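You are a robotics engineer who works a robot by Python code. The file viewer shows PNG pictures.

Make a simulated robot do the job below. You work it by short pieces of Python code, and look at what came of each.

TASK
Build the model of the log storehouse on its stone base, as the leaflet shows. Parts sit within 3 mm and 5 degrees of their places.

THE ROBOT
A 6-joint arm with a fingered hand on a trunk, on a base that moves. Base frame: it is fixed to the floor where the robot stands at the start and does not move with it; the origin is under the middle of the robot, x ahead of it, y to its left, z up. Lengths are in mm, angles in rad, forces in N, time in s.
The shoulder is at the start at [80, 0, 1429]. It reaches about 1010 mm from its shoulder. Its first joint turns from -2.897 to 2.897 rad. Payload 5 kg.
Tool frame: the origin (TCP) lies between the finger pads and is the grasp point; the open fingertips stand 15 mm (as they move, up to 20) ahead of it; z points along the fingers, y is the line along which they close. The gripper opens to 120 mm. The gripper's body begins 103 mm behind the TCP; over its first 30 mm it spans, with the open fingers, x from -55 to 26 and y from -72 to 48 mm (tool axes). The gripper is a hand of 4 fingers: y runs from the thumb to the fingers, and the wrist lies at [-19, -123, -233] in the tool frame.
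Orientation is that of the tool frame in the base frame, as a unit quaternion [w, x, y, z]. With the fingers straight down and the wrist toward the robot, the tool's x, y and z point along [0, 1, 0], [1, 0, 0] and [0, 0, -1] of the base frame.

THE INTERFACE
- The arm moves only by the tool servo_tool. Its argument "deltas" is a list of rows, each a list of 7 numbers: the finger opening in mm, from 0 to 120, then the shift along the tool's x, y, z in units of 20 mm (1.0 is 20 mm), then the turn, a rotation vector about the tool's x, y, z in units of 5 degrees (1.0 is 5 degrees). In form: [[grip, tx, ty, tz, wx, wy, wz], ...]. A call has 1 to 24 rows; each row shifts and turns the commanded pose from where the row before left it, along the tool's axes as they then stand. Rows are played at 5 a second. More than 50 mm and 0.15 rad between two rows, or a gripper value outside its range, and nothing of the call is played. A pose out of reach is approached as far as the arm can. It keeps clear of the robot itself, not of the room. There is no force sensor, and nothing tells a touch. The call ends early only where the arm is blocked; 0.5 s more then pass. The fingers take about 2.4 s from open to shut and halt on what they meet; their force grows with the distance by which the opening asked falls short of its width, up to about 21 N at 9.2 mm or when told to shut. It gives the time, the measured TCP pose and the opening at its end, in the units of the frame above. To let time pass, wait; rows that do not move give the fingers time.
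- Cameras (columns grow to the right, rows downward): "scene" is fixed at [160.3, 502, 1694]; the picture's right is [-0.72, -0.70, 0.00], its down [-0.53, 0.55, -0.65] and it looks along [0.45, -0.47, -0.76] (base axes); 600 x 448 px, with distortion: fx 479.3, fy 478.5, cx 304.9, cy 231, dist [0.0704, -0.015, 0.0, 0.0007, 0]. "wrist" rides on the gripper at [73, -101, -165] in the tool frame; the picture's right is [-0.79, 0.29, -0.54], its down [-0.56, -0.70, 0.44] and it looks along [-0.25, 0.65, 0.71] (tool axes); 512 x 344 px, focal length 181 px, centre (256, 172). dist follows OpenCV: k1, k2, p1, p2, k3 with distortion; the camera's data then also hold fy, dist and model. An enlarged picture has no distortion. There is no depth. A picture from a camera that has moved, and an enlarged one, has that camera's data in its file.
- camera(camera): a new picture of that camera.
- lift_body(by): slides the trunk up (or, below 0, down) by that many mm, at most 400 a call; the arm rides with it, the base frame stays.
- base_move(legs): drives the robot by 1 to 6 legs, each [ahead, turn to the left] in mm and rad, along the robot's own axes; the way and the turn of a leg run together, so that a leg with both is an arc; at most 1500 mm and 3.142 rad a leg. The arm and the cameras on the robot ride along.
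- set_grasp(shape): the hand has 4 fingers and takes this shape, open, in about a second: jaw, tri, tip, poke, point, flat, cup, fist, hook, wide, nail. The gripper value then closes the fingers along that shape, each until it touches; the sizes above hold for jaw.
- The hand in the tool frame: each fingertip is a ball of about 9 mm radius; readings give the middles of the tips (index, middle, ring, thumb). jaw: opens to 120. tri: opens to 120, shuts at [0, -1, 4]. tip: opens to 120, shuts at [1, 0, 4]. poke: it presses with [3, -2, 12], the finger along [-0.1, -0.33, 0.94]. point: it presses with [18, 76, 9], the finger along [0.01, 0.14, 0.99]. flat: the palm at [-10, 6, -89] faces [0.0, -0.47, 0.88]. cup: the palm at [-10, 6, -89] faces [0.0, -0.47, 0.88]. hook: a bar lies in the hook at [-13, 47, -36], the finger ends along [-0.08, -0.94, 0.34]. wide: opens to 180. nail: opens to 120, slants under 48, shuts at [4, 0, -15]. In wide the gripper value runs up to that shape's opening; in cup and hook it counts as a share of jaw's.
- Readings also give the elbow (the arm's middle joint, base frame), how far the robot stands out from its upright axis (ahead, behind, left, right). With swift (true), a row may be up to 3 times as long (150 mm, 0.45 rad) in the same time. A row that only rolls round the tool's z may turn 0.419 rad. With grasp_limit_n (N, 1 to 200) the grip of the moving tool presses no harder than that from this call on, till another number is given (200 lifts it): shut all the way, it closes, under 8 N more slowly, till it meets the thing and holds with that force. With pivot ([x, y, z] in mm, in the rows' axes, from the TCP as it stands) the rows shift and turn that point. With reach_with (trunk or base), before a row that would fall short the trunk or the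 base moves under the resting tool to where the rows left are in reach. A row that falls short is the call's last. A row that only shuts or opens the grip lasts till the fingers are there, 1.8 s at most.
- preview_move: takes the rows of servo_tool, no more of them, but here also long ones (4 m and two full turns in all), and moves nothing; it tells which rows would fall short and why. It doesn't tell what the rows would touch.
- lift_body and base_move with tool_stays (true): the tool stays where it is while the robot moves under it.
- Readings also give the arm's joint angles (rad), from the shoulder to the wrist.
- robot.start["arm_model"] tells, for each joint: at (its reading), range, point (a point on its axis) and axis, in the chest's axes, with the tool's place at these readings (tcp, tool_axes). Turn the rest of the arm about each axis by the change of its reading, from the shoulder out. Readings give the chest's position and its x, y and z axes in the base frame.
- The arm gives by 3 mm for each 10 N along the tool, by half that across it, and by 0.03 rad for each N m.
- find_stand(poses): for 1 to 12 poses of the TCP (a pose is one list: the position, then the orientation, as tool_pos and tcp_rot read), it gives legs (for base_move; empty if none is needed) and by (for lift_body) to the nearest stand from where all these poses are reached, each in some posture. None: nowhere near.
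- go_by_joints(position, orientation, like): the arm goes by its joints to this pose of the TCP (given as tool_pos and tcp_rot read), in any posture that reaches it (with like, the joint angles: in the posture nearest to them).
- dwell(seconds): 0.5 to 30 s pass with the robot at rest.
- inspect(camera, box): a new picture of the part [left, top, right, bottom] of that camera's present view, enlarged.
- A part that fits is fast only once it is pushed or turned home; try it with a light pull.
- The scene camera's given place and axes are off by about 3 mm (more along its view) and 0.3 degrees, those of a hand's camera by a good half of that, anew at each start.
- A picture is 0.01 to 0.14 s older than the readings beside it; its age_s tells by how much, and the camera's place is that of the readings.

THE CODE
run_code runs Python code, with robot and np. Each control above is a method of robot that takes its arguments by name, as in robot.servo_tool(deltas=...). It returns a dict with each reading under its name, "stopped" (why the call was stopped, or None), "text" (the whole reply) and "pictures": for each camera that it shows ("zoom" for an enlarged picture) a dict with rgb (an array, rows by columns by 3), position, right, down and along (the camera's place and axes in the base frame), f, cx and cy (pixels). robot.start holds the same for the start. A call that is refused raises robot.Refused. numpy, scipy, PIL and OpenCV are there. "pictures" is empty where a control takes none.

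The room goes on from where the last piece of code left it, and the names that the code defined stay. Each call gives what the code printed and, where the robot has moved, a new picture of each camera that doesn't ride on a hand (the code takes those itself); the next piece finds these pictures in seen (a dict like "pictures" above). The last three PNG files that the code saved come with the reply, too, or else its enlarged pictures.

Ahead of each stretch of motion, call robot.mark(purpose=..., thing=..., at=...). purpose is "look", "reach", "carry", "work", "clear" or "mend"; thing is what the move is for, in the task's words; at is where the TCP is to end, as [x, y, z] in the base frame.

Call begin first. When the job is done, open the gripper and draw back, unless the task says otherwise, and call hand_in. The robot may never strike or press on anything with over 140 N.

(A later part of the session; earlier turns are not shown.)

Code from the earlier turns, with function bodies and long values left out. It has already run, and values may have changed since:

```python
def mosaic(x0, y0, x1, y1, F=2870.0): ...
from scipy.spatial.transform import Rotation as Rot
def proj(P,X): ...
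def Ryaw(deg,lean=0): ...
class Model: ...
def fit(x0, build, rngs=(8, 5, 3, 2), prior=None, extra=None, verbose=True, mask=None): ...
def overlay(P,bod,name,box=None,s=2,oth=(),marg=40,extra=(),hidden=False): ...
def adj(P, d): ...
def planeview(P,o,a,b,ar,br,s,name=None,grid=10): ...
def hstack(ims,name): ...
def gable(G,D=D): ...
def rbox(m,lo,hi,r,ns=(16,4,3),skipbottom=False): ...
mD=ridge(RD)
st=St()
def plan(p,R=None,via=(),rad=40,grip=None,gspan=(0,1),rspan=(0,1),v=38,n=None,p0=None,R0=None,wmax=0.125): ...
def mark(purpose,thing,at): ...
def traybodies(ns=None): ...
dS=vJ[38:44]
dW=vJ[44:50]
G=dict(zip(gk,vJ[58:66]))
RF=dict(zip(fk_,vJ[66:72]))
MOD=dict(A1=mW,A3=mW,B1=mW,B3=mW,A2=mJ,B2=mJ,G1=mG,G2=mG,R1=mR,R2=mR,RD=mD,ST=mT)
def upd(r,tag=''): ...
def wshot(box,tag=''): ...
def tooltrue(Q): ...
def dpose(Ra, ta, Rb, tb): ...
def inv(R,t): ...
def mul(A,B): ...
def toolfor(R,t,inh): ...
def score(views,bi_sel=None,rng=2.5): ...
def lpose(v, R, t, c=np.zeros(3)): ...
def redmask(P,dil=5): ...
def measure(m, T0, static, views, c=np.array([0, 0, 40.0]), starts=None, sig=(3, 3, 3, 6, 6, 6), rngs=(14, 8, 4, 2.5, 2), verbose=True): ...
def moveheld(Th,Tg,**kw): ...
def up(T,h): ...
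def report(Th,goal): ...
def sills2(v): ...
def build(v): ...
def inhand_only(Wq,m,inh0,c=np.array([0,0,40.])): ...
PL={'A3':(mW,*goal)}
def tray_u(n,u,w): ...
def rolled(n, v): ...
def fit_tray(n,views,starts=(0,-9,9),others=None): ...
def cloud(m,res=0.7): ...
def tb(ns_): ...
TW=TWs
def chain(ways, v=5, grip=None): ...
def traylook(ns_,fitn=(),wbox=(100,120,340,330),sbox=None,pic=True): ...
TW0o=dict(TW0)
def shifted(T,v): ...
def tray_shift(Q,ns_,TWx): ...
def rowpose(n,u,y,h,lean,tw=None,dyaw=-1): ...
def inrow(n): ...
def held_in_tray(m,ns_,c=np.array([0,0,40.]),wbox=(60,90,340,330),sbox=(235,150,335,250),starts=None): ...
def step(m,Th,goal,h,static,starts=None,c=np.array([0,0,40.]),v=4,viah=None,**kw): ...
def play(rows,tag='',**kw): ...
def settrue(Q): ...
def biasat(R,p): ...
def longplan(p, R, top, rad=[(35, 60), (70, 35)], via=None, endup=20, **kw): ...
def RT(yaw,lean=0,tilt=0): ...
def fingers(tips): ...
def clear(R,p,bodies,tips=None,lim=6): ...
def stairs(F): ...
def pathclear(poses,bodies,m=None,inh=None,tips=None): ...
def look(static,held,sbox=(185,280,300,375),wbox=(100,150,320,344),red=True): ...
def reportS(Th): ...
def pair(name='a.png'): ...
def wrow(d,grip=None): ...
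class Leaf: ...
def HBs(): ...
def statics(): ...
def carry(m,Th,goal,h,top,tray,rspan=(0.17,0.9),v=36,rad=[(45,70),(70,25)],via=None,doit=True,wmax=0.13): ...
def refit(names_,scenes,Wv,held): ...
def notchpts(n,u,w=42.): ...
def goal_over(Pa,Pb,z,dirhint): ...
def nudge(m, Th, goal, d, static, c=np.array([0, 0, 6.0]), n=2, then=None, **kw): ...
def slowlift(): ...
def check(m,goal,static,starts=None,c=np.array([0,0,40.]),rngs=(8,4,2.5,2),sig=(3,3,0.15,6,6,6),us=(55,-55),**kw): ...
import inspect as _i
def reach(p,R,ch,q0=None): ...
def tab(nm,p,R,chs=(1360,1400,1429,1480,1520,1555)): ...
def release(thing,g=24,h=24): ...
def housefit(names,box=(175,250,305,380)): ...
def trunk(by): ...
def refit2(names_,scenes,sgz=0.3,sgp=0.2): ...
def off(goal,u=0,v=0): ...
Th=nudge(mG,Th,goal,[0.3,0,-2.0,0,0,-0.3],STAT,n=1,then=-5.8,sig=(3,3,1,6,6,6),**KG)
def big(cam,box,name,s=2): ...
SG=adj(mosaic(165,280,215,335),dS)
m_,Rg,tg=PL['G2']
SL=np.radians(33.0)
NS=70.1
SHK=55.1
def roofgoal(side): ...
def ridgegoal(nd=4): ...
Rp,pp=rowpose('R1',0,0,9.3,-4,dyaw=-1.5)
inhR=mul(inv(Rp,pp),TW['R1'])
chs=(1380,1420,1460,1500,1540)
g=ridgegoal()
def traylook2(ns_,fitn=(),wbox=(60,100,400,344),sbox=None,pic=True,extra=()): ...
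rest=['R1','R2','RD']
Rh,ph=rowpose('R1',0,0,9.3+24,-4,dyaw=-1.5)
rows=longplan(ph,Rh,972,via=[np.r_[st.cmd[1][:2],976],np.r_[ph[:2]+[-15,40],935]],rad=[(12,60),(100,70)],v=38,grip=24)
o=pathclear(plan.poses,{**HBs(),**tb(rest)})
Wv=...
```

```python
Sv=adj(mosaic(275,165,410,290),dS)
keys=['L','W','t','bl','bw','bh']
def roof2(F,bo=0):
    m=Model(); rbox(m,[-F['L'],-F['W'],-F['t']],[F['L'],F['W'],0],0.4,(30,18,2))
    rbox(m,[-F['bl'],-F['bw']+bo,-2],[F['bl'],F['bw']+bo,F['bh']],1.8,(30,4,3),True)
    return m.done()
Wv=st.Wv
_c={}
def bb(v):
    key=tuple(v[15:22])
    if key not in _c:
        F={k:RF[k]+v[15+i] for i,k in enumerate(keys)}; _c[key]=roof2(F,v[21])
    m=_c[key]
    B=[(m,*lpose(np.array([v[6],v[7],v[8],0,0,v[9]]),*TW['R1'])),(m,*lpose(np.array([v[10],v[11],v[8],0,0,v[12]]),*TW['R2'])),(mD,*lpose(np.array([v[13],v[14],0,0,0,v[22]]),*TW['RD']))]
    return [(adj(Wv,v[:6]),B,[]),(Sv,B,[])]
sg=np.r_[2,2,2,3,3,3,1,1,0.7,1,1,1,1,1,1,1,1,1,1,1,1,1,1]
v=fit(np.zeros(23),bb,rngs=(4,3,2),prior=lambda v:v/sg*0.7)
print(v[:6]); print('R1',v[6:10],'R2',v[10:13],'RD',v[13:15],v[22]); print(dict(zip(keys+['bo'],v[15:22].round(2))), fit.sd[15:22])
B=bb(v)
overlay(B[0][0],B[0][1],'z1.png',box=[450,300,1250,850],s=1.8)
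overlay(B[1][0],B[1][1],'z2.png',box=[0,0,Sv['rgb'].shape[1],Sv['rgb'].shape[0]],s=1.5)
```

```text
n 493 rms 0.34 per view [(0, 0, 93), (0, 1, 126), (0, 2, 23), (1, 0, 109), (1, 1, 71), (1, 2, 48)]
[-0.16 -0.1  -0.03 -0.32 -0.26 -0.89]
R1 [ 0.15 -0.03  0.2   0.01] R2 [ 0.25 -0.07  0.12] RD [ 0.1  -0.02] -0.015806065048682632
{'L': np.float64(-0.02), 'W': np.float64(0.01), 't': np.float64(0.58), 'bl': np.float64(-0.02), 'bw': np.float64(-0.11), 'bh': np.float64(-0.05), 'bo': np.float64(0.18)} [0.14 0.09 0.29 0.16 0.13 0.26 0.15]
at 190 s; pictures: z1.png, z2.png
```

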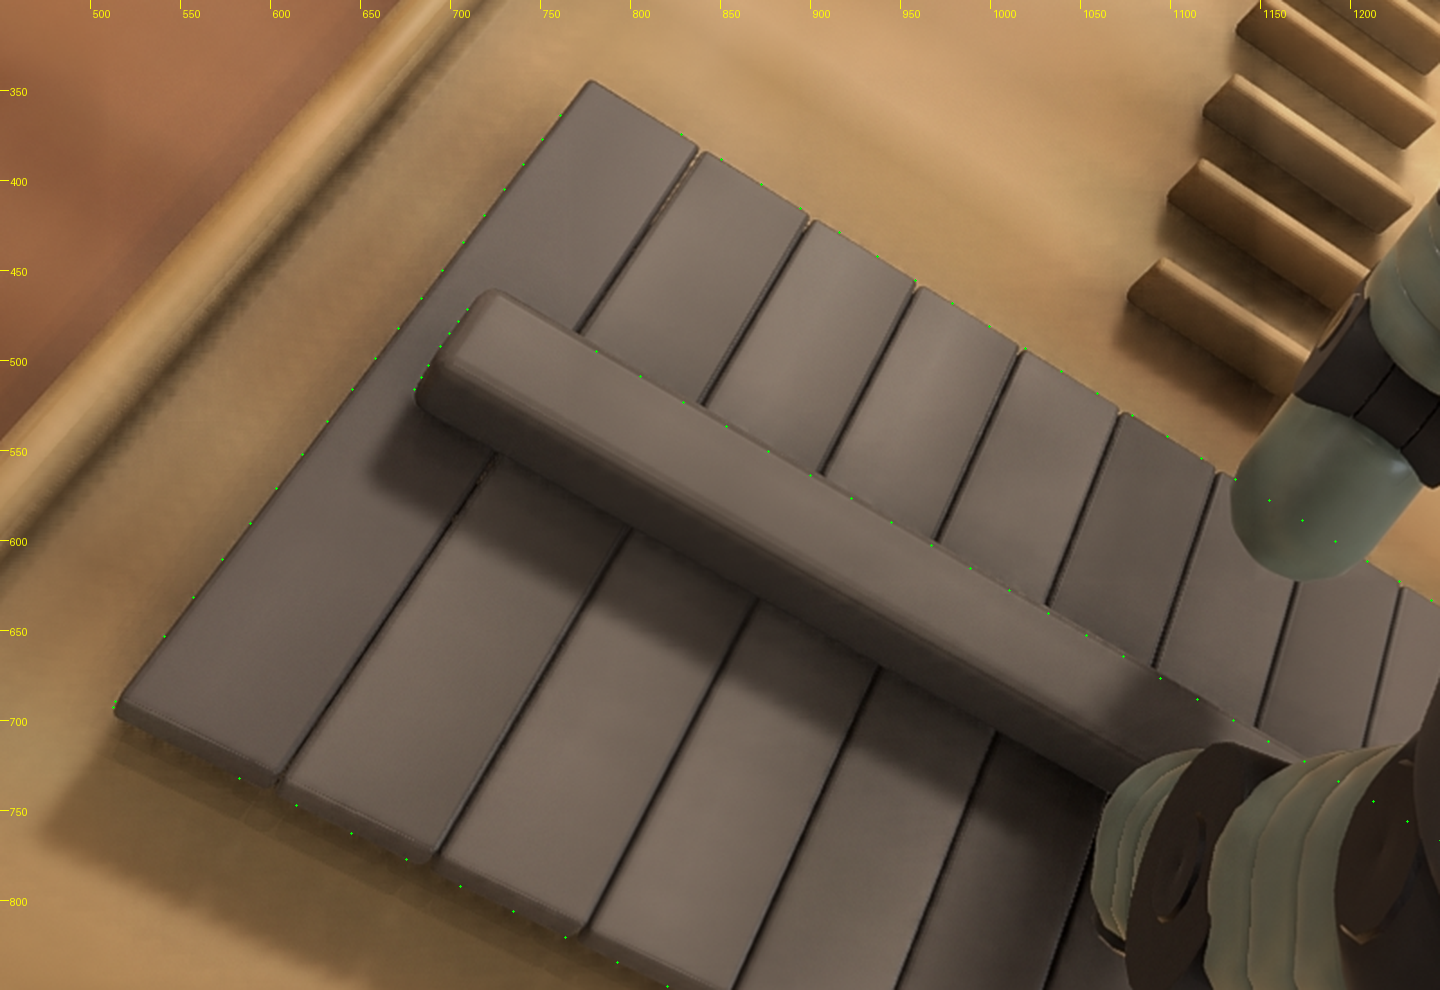

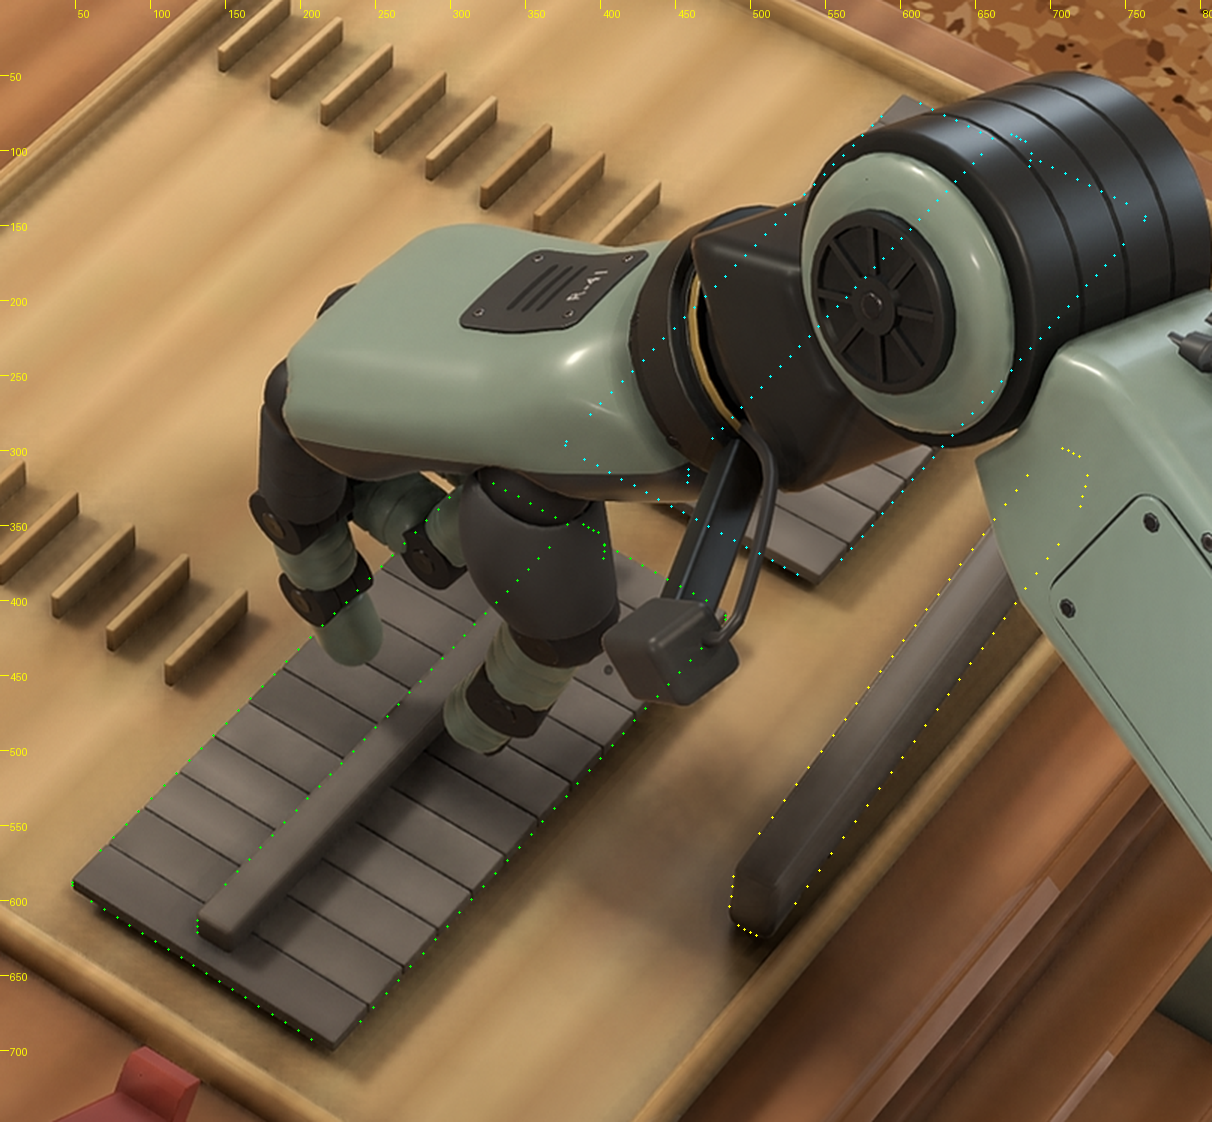

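```python
RF2={k:RF[k]+v[15+i] for i,k in enumerate(keys)}; RF2['t']=4.8; RF=RF2
mR=roof2(RF); MOD['R1']=MOD['R2']=mR
B=bb(v)[1][1]
TW['R1']=B[0][1:]; TW['R2']=B[1][1:]; TW['RD']=B[2][1:]
for k in rest: TW0o[k]=TW[k]
R,p=rowpose('R1',1.3,-0.8,9.6,-4,dyaw=-1.5)
play(chain([(R,p+[0,0,14]),(R,p)],v=6),'down')
Wv=traylook2(rest); print(inrow('R1'), clear(st.R,st.p,tb(rest)))
tips=np.array(st.r['fingertips'])@st.R.T+st.p; print((tips-TW['R1'][1])@TW['R1'][0])
```

```text
t 191.1 p [647.74 -54.86 783.27] read-cam [ 1.46 -1.34  1.13] zyx [ 5.27 -4.47 -0.38] grip 23.6 tips [[1.2, 20.8, 5.1], [-11.2, -5.1, -55.8], [-33.0, -7.6, -65.6], [0.3, -22.3, 2.5]] q [0.239, -0.021, 0.0, 1.824, 0.234, -1.117, -0.354] chest [71.0, 0.5, 1373.7]
cam-chain [-4.61 -1.65  5.1 ] [-0.41 -0.37 -0.11]
tile (344, 512, 3) 1087.9 -352.3 -688.4 314.6666666666667 286.6666666666667
n 219 rms 0.38 per view [(0, 0, 96), (0, 1, 99), (0, 2, 18)]
cam [ 1.96 -2.09  0.6  -1.18 -3.07  1.03] [0.18 0.25 0.12 1.16 0.8  0.49]
visual-chain [-2.68 -1.59  6.39] [-0.28 -0.22 -0.1 ]
tool vs commanded [ 1.34 -0.61  2.57] [-0.21 -0.36  0.01]
[ 0.52  0.48 12.16] {'i-R1': 3.7, 't-R1': 1.8}
[[ -0.46 -22.12  12.2 ]
 [-11.8    8.62  71.02]
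 [-33.47  12.43  80.69]
 [ -0.22  21.06  11.54]]
at 191 s; pictures: scene, a.png
```

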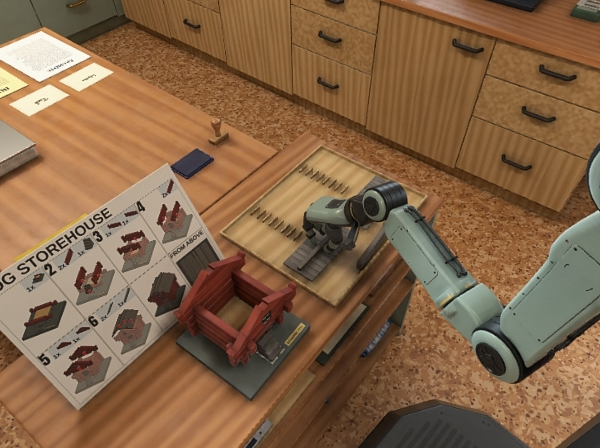

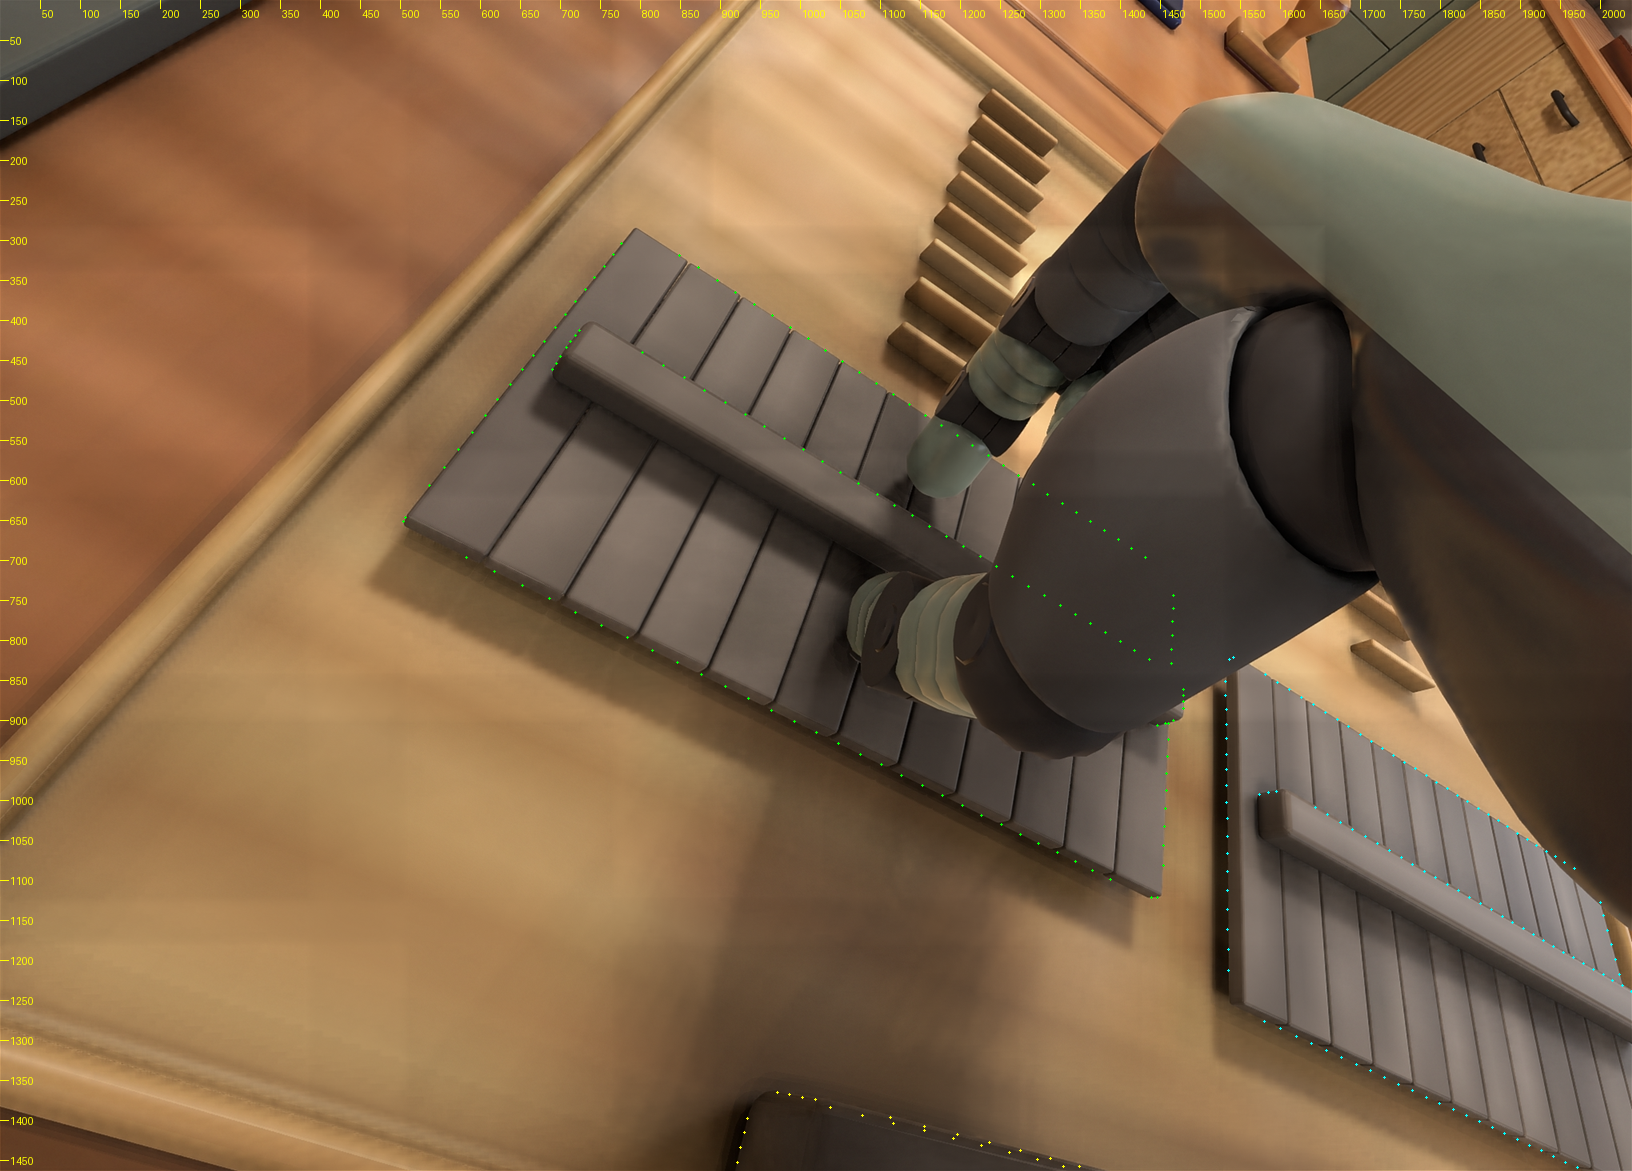

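```python
play([[17,*(st.R.T@np.array([0,0,1.5])/20),0,0,0],[13,0,0,0,0,0,0],[0,0,0,0,0,0,0],[0,0,0,0,0,0,0]],'close',grasp_limit_n=12)
st.pred=tooltrue(Wv)[::-1]
Wv=traylook2(['R2','RD'],pic=False)
Sv=adj(mosaic(275,195,370,290),dS)
T1=measure(mR,TW['R1'],[],[Sv,Wv],c=np.array([0,0,9.]),rngs=(6,4,2.5,2))
print('moved',dpose(*T1,*TW['R1']),inrow('R1'))
overlay(Wv,[(mR,*T1)],'t2.png',s=0.9); overlay(Sv,[(mR,*T1)],'t1.png',s=1.5); pair()
```

```text
t 192.8 p [649.44 -54.37 782.75] read-cam [ 1.36 -1.03  0.65] zyx [ 5.23 -4.46 -0.32] grip 13.3 tips [[2.9, 10.8, 3.1], [-10.8, -4.2, -67.7], [-32.4, -6.5, -77.6], [0.0, -13.6, 2.3]] q [0.239, -0.023, 0.0, 1.824, 0.234, -1.115, -0.356] chest [73.2, -0.6, 1374.7]
cam-chain [-2.92 -1.16  3.08] [-0.35 -0.35 -0.15]
tile (344, 512, 3) 1087.9 -352.3 -688.4 314.6666666666667 286.6666666666667
n 127 rms 0.38 per view [(0, 0, 99), (0, 1, 22)]
cam [ 1.5  -1.14 -0.87 -2.11 -3.02 -1.01] [0.32 0.56 0.3  1.79 1.32 1.  ]
visual-chain [-2.9  -1.25  4.6 ] [-0.32 -0.14 -0.09]
tool vs commanded [-0.21  0.34 -0.29] [-0.04  0.08  0.  ]
   [ 0.85 -0.11  0.65  2.62 -0.54  0.44] 131.6 234
sd [0.06 0.08 0.17 0.15 0.12 0.07]
moved [ 0.93  0.3   0.66  2.62 -0.54  0.44] [ 0.88  0.3  11.87]
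at 193 s; pictures: scene, a.png
```

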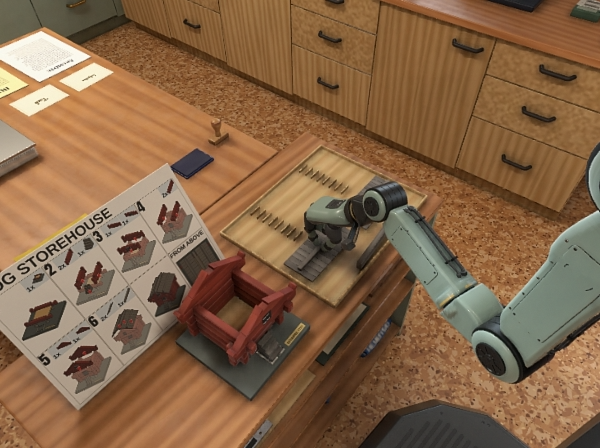

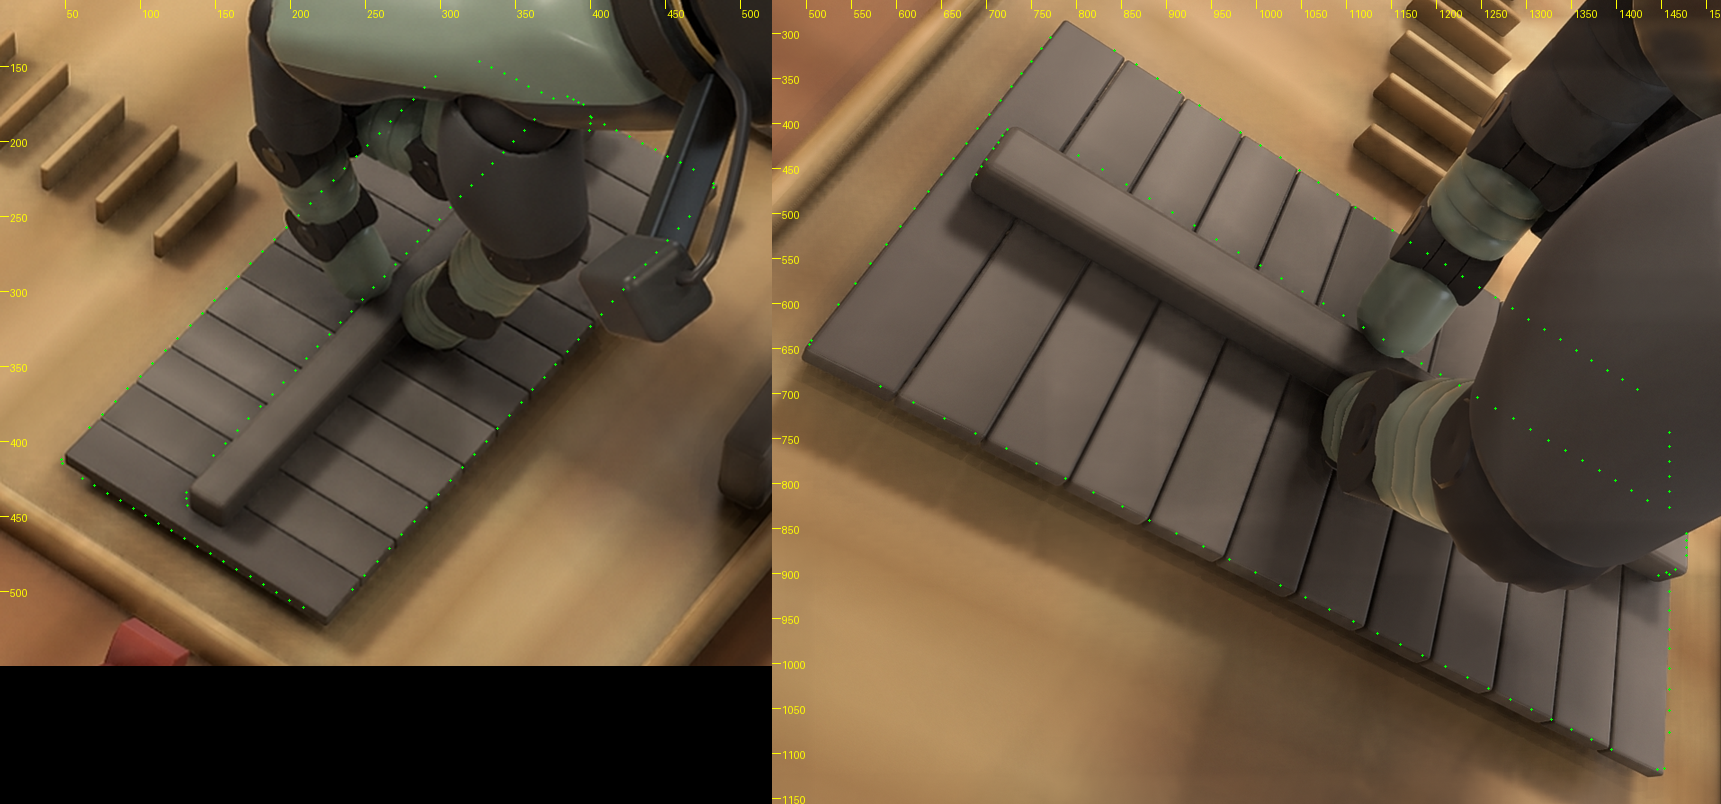

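```python
goal=roofgoal(1)
st.inh=mul(inv(st.R,st.p),TW['R1'])
mark('carry','first roof plate (step 6)',toolfor(*goal,st.inh)[1])
slowlift()
rest=['R2','RD']
Wv=traylook2(rest,pic=False)
Sv=adj(mosaic(275,190,370,285),dS); Sv['k']=1.2
T0=mul((st.R,st.p),st.inh)
Th=measure(mR,T0,[],[Sv,Wv],c=np.array([0,0,9.]),rngs=(12,6,4,2.5,2),starts=[[0,y,0,a,0,b] for y in (0,1.5) for a in (0,3) for b in (0,2)])
print('vs tray',dpose(*Th,*TW['R1']),'in hand',dpose(*mul(inv(st.R,st.p),Th),*st.inh))
overlay(Wv,[(mR,*Th)],'t2.png',s=0.9); overlay(Sv,[(mR,*Th)],'t1.png',s=1.5); pair()
```

```text
gable distance 135.48
t 194.1 p [648.51 -55.46 796.06] read-cam [ 0.49 -0.44  0.84] zyx [ 5.23 -4.34 -0.27] grip 2.6 tips [[2.4, 9.6, 5.1], [-12.8, -3.6, -56.8], [-33.4, -8.2, -65.9], [0.2, -12.2, 3.9]] q [0.241, -0.017, 0.0, 1.859, 0.23, -1.157, -0.347] chest [73.3, -0.6, 1374.7]
cam-chain [-3.89 -2.16  1.38] [-0.31 -0.22 -0.14]
tile (344, 512, 3) 1087.9 -352.3 -688.4 314.6666666666667 286.6666666666667
n 153 rms 0.34 per view [(0, 0, 122), (0, 1, 25)]
cam [ 1.68 -0.54  0.04 -0.19 -2.52 -1.89] [0.31 0.48 0.25 1.47 1.28 0.78]
visual-chain [-3.16 -2.81  2.32] [-0.31 -0.1  -0.  ]
tool vs commanded [-0.23 -1.65 -2.28] [0.02 0.03 0.09]
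   [ 1.71  3.65 -1.12 -2.29  3.71  0.81] 93.2 235
   [ 1.59  2.98 -3.64  3.16  3.75  0.59] 118.4 235
   [ 1.58  2.94 -3.77  3.31  3.74  0.6 ] 118.2 235
   [ 1.57  2.96 -3.73  3.31  3.78  0.58] 118.4 235
   [ 1.6   2.98 -3.66  3.25  3.74  0.6 ] 118.9 235
   [ 1.58  2.94 -3.78  3.3   3.74  0.6 ] 118.3 235
   [ 1.58  2.94 -3.75  3.29  3.75  0.59] 118.1 235
   [ 0.37  4.45  0.39  4.72 -0.39  2.22] 110.6 235
sd [0.08 0.08 0.19 0.25 0.13 0.07]
vs tray [-0.6   3.92  9.1   3.27  3.73  0.69] in hand [ 1.01  3.49 -3.63  3.25  3.74  0.6 ]
at 194 s; pictures: scene, a.png
```

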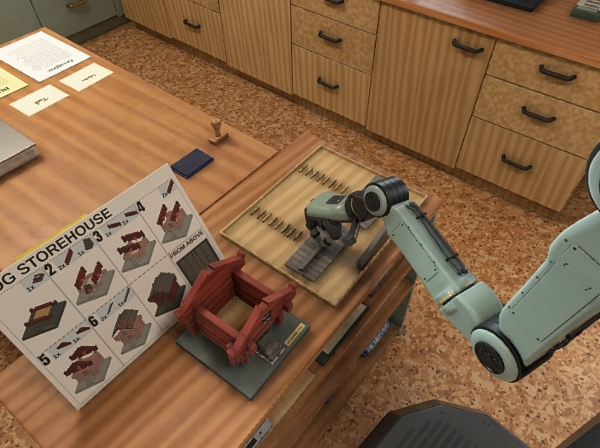

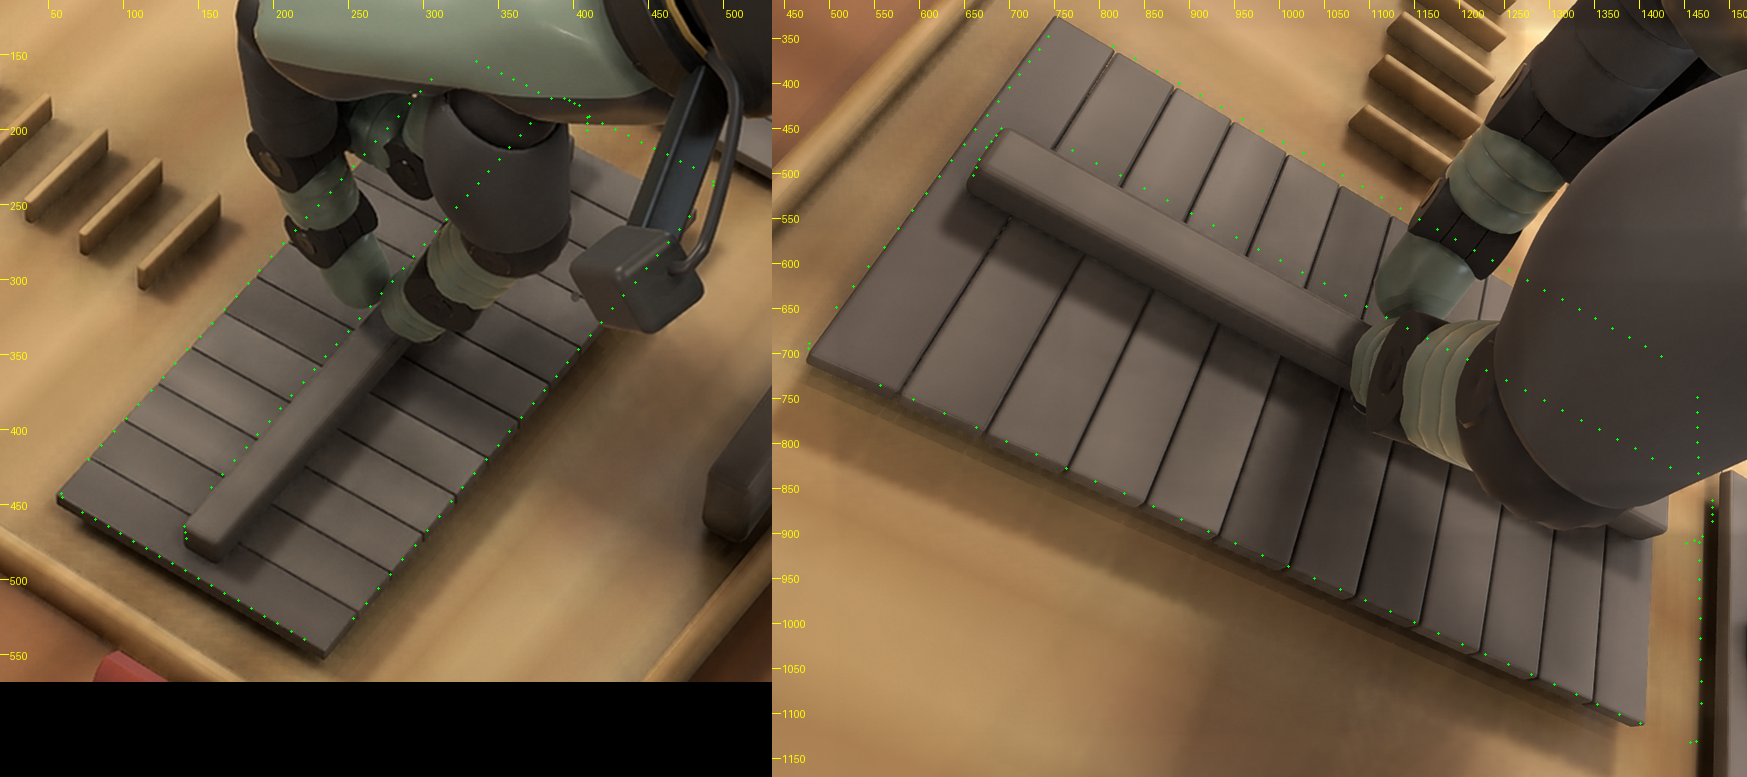

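```python
rest=['R1','R2','RD']
mark('mend','first roof plate (step 6)',st.p+[0,0,-28])
keep=(st.R.copy(),st.p.copy())
r=robot.set_grasp(shape='nail'); upd(r,'nail'); print(r['fingertips'],r['gripper_width'],r['tool_pos'])
st.grip=120
play([[22,0,0,0,0,0,0]],'narrow',grasp_limit_n=200)
print(st.r['text'])
big('scene',[295,205,365,270],'z1.png',2.2)
big('wrist',[200,140,330,270],'z2.png',2.4)
```

```text
[[0.4, 60.9, 5.3], [-11.9, -3.3, -55.4], [-33.4, -8.2, -65.9], [0.2, -64.8, 3.7]] 111.9 [649.2, -55.8, 796.9]
t 197.9 p [648.69 -55.36 796.05] read-cam [ 0.51 -0.44  0.85] zyx [ 5.24 -4.32 -0.28] grip 23.2 tips [[4.2, 19.8, -15.0], [-11.9, -3.3, -55.4], [-33.4, -8.2, -65.9], [3.1, -22.0, -17.4]] q [0.241, -0.017, 0.0, 1.859, 0.23, -1.157, -0.347] chest [73.5, -0.5, 1374.7]
cam-chain [-3.71 -2.07  1.37] [-0.32 -0.21 -0.13]
time_s: 197.9
tool_pos: [649.2, -55.8, 796.9]
tcp_rot: [0.027, 0.674, 0.738, 0.026]
gripper_width: 23.2
shape: nail
fingertips: [[4.2, 19.8, -15.0], [-11.9, -3.3, -55.4], [-33.4, -8.2, -65.9], [3.1, -22.0, -17.4]]
joint angles: [0.241, -0.017, 0.0, 1.859, 0.23, -1.157, -0.347]
elbow: [180.7, -7.9, 967.3]
joints allow a turn about the tool's z of: [2.094, -1.92]
trunk travel left (down, up): [-653.0, 187.0]
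robot x, y, heading: [74.0, 0.5, 0.006]
stands out: [644.0, 296.0, 338.0, 338.0]
chest position: [73.5, -0.5, 1374.7]
chest axes: [[1.0, 0.003, 0.0], [-0.003, 1.0, 0.0], [0.0, 0.0, 1.0]]
at 198 s; pictures: scene, z1.png, z2.png
```

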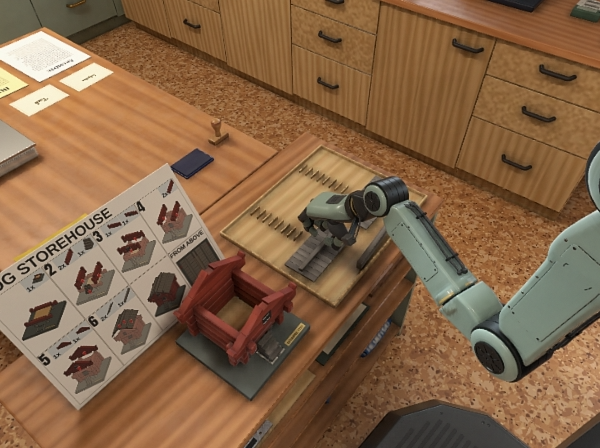

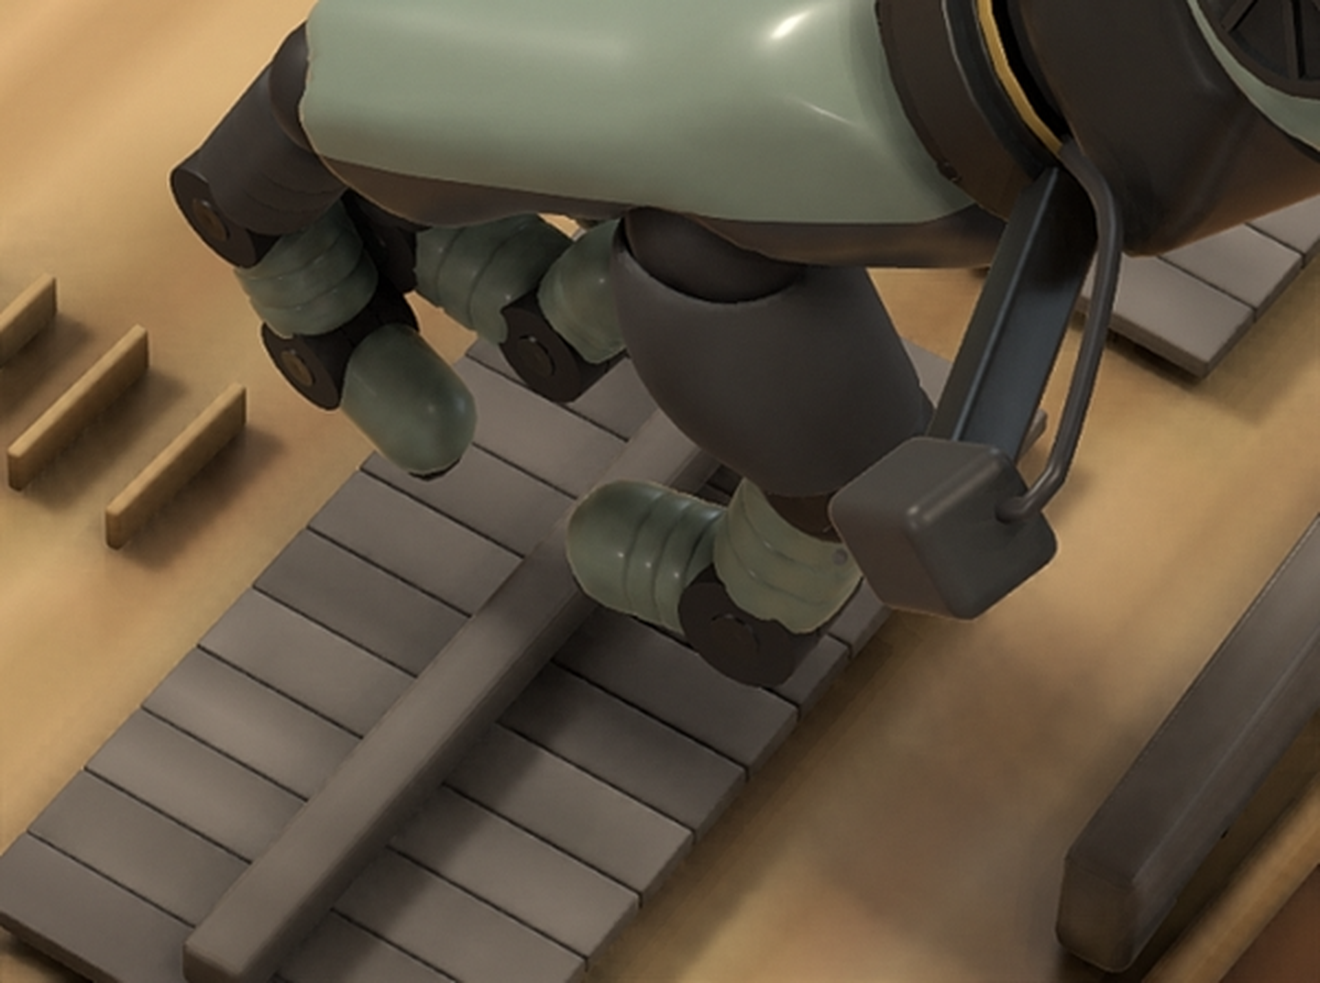

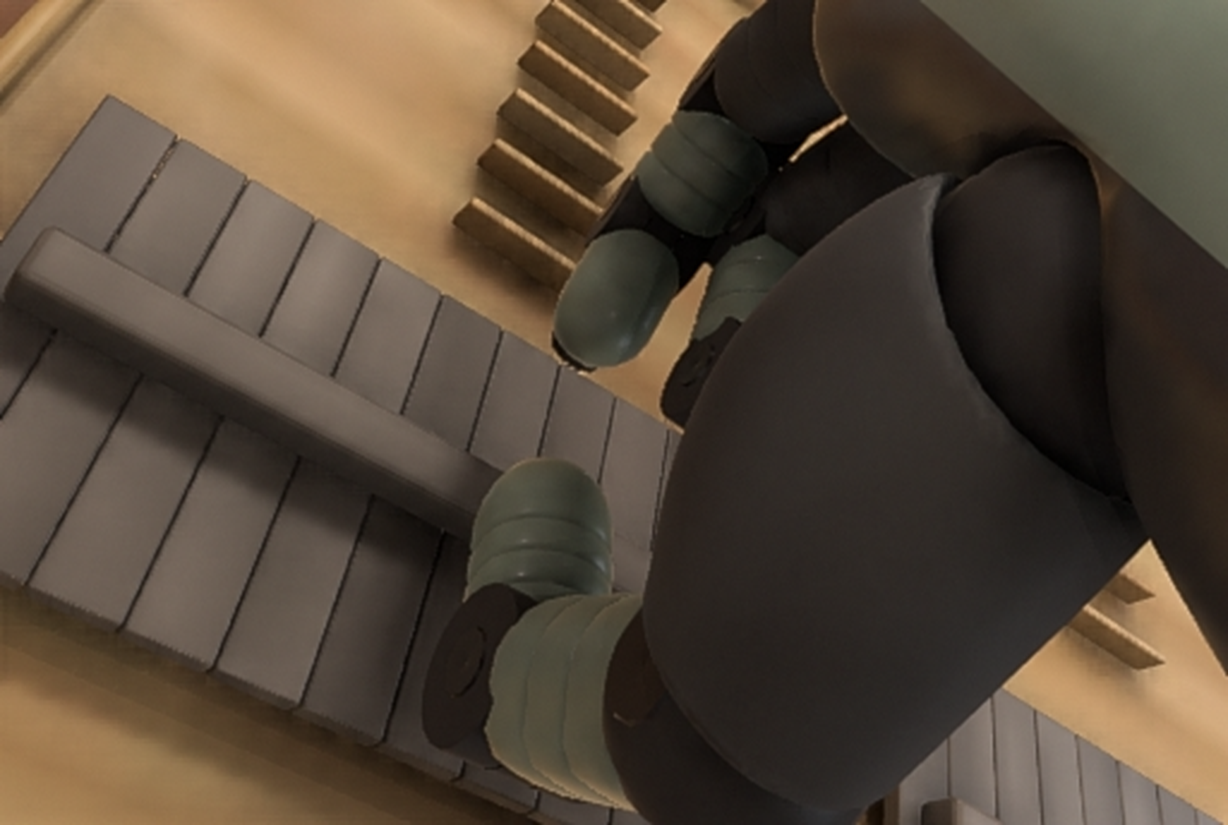

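```python
st.pred=keep
Wv=traylook2(['R2','RD'],pic=False)
Sv=adj(mosaic(275,190,370,285),dS); Sv['k']=1.2
def flatfit(n,views,starts):
    best=None
    for s0 in starts:
        b=lambda v:[(Q,[(MOD[n],*lpose(np.array([v[0],v[1],0,0,0,v[2]]),*TW[n]))],[]) for Q in views]
        v=fit(np.array(s0,float)+0.01,b,rngs=(10,6,3,2),verbose=False); s_,k=score(b(v))
        if best is None or s_>best[0]: best=(s_,k,v)
    print(n,best); v=best[2]; TW[n]=lpose(np.array([v[0],v[1],0,0,0,v[2]]),*TW[n]); TW0o[n]=TW[n]
flatfit('R1',[Sv,Wv],[[0,y,a] for y in (0,2,4) for a in (0,2)])
overlay(Wv,[(mR,*TW['R1'])],'t2.png',s=0.9); overlay(Sv,[(mR,*TW['R1'])],'t1.png',s=1.5); pair()
tips=np.array(st.r['fingertips'])@st.R.T+st.p
for Q,nm,s in ((Sv,'z1.png',7),(Wv,'z2.png',5)):
    uv=proj(Q,tips[[0,3]]); c=uv.mean(0); hw=95 if Q is Sv else 140
    box=[c[0]-hw,c[1]-hw*0.9,c[0]+hw,c[1]+hw*0.9]
    Q2=dict(Q); Q2['rgb']=(255*(Q['rgb']/255.)**0.65).astype(np.uint8); Q2.pop('g',None)
    overlay(Q2,[(mR,*TW['R1'])],nm,box=box,s=s,extra=tips[[0,3]])
```

```text
tile (344, 512, 3) 1087.9 -352.3 -688.4 314.6666666666667 286.6666666666667
n 148 rms 0.37 per view [(0, 0, 115), (0, 1, 27)]
cam [ 1.9  -1.88 -0.9  -0.93 -2.98 -0.79] [0.31 0.51 0.31 1.51 1.25 0.94]
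visual-chain [-2.93 -1.85  3.58] [-0.27 -0.06 -0.04]
tool vs commanded [0.23 0.96 1.26] [ 0.04  0.05 -0.04]
R1 (np.float64(145.60832798886207), np.int64(234), array([0.64, 1.58, 1.99]))
at 198 s; pictures: a.png, z1.png, z2.png
```

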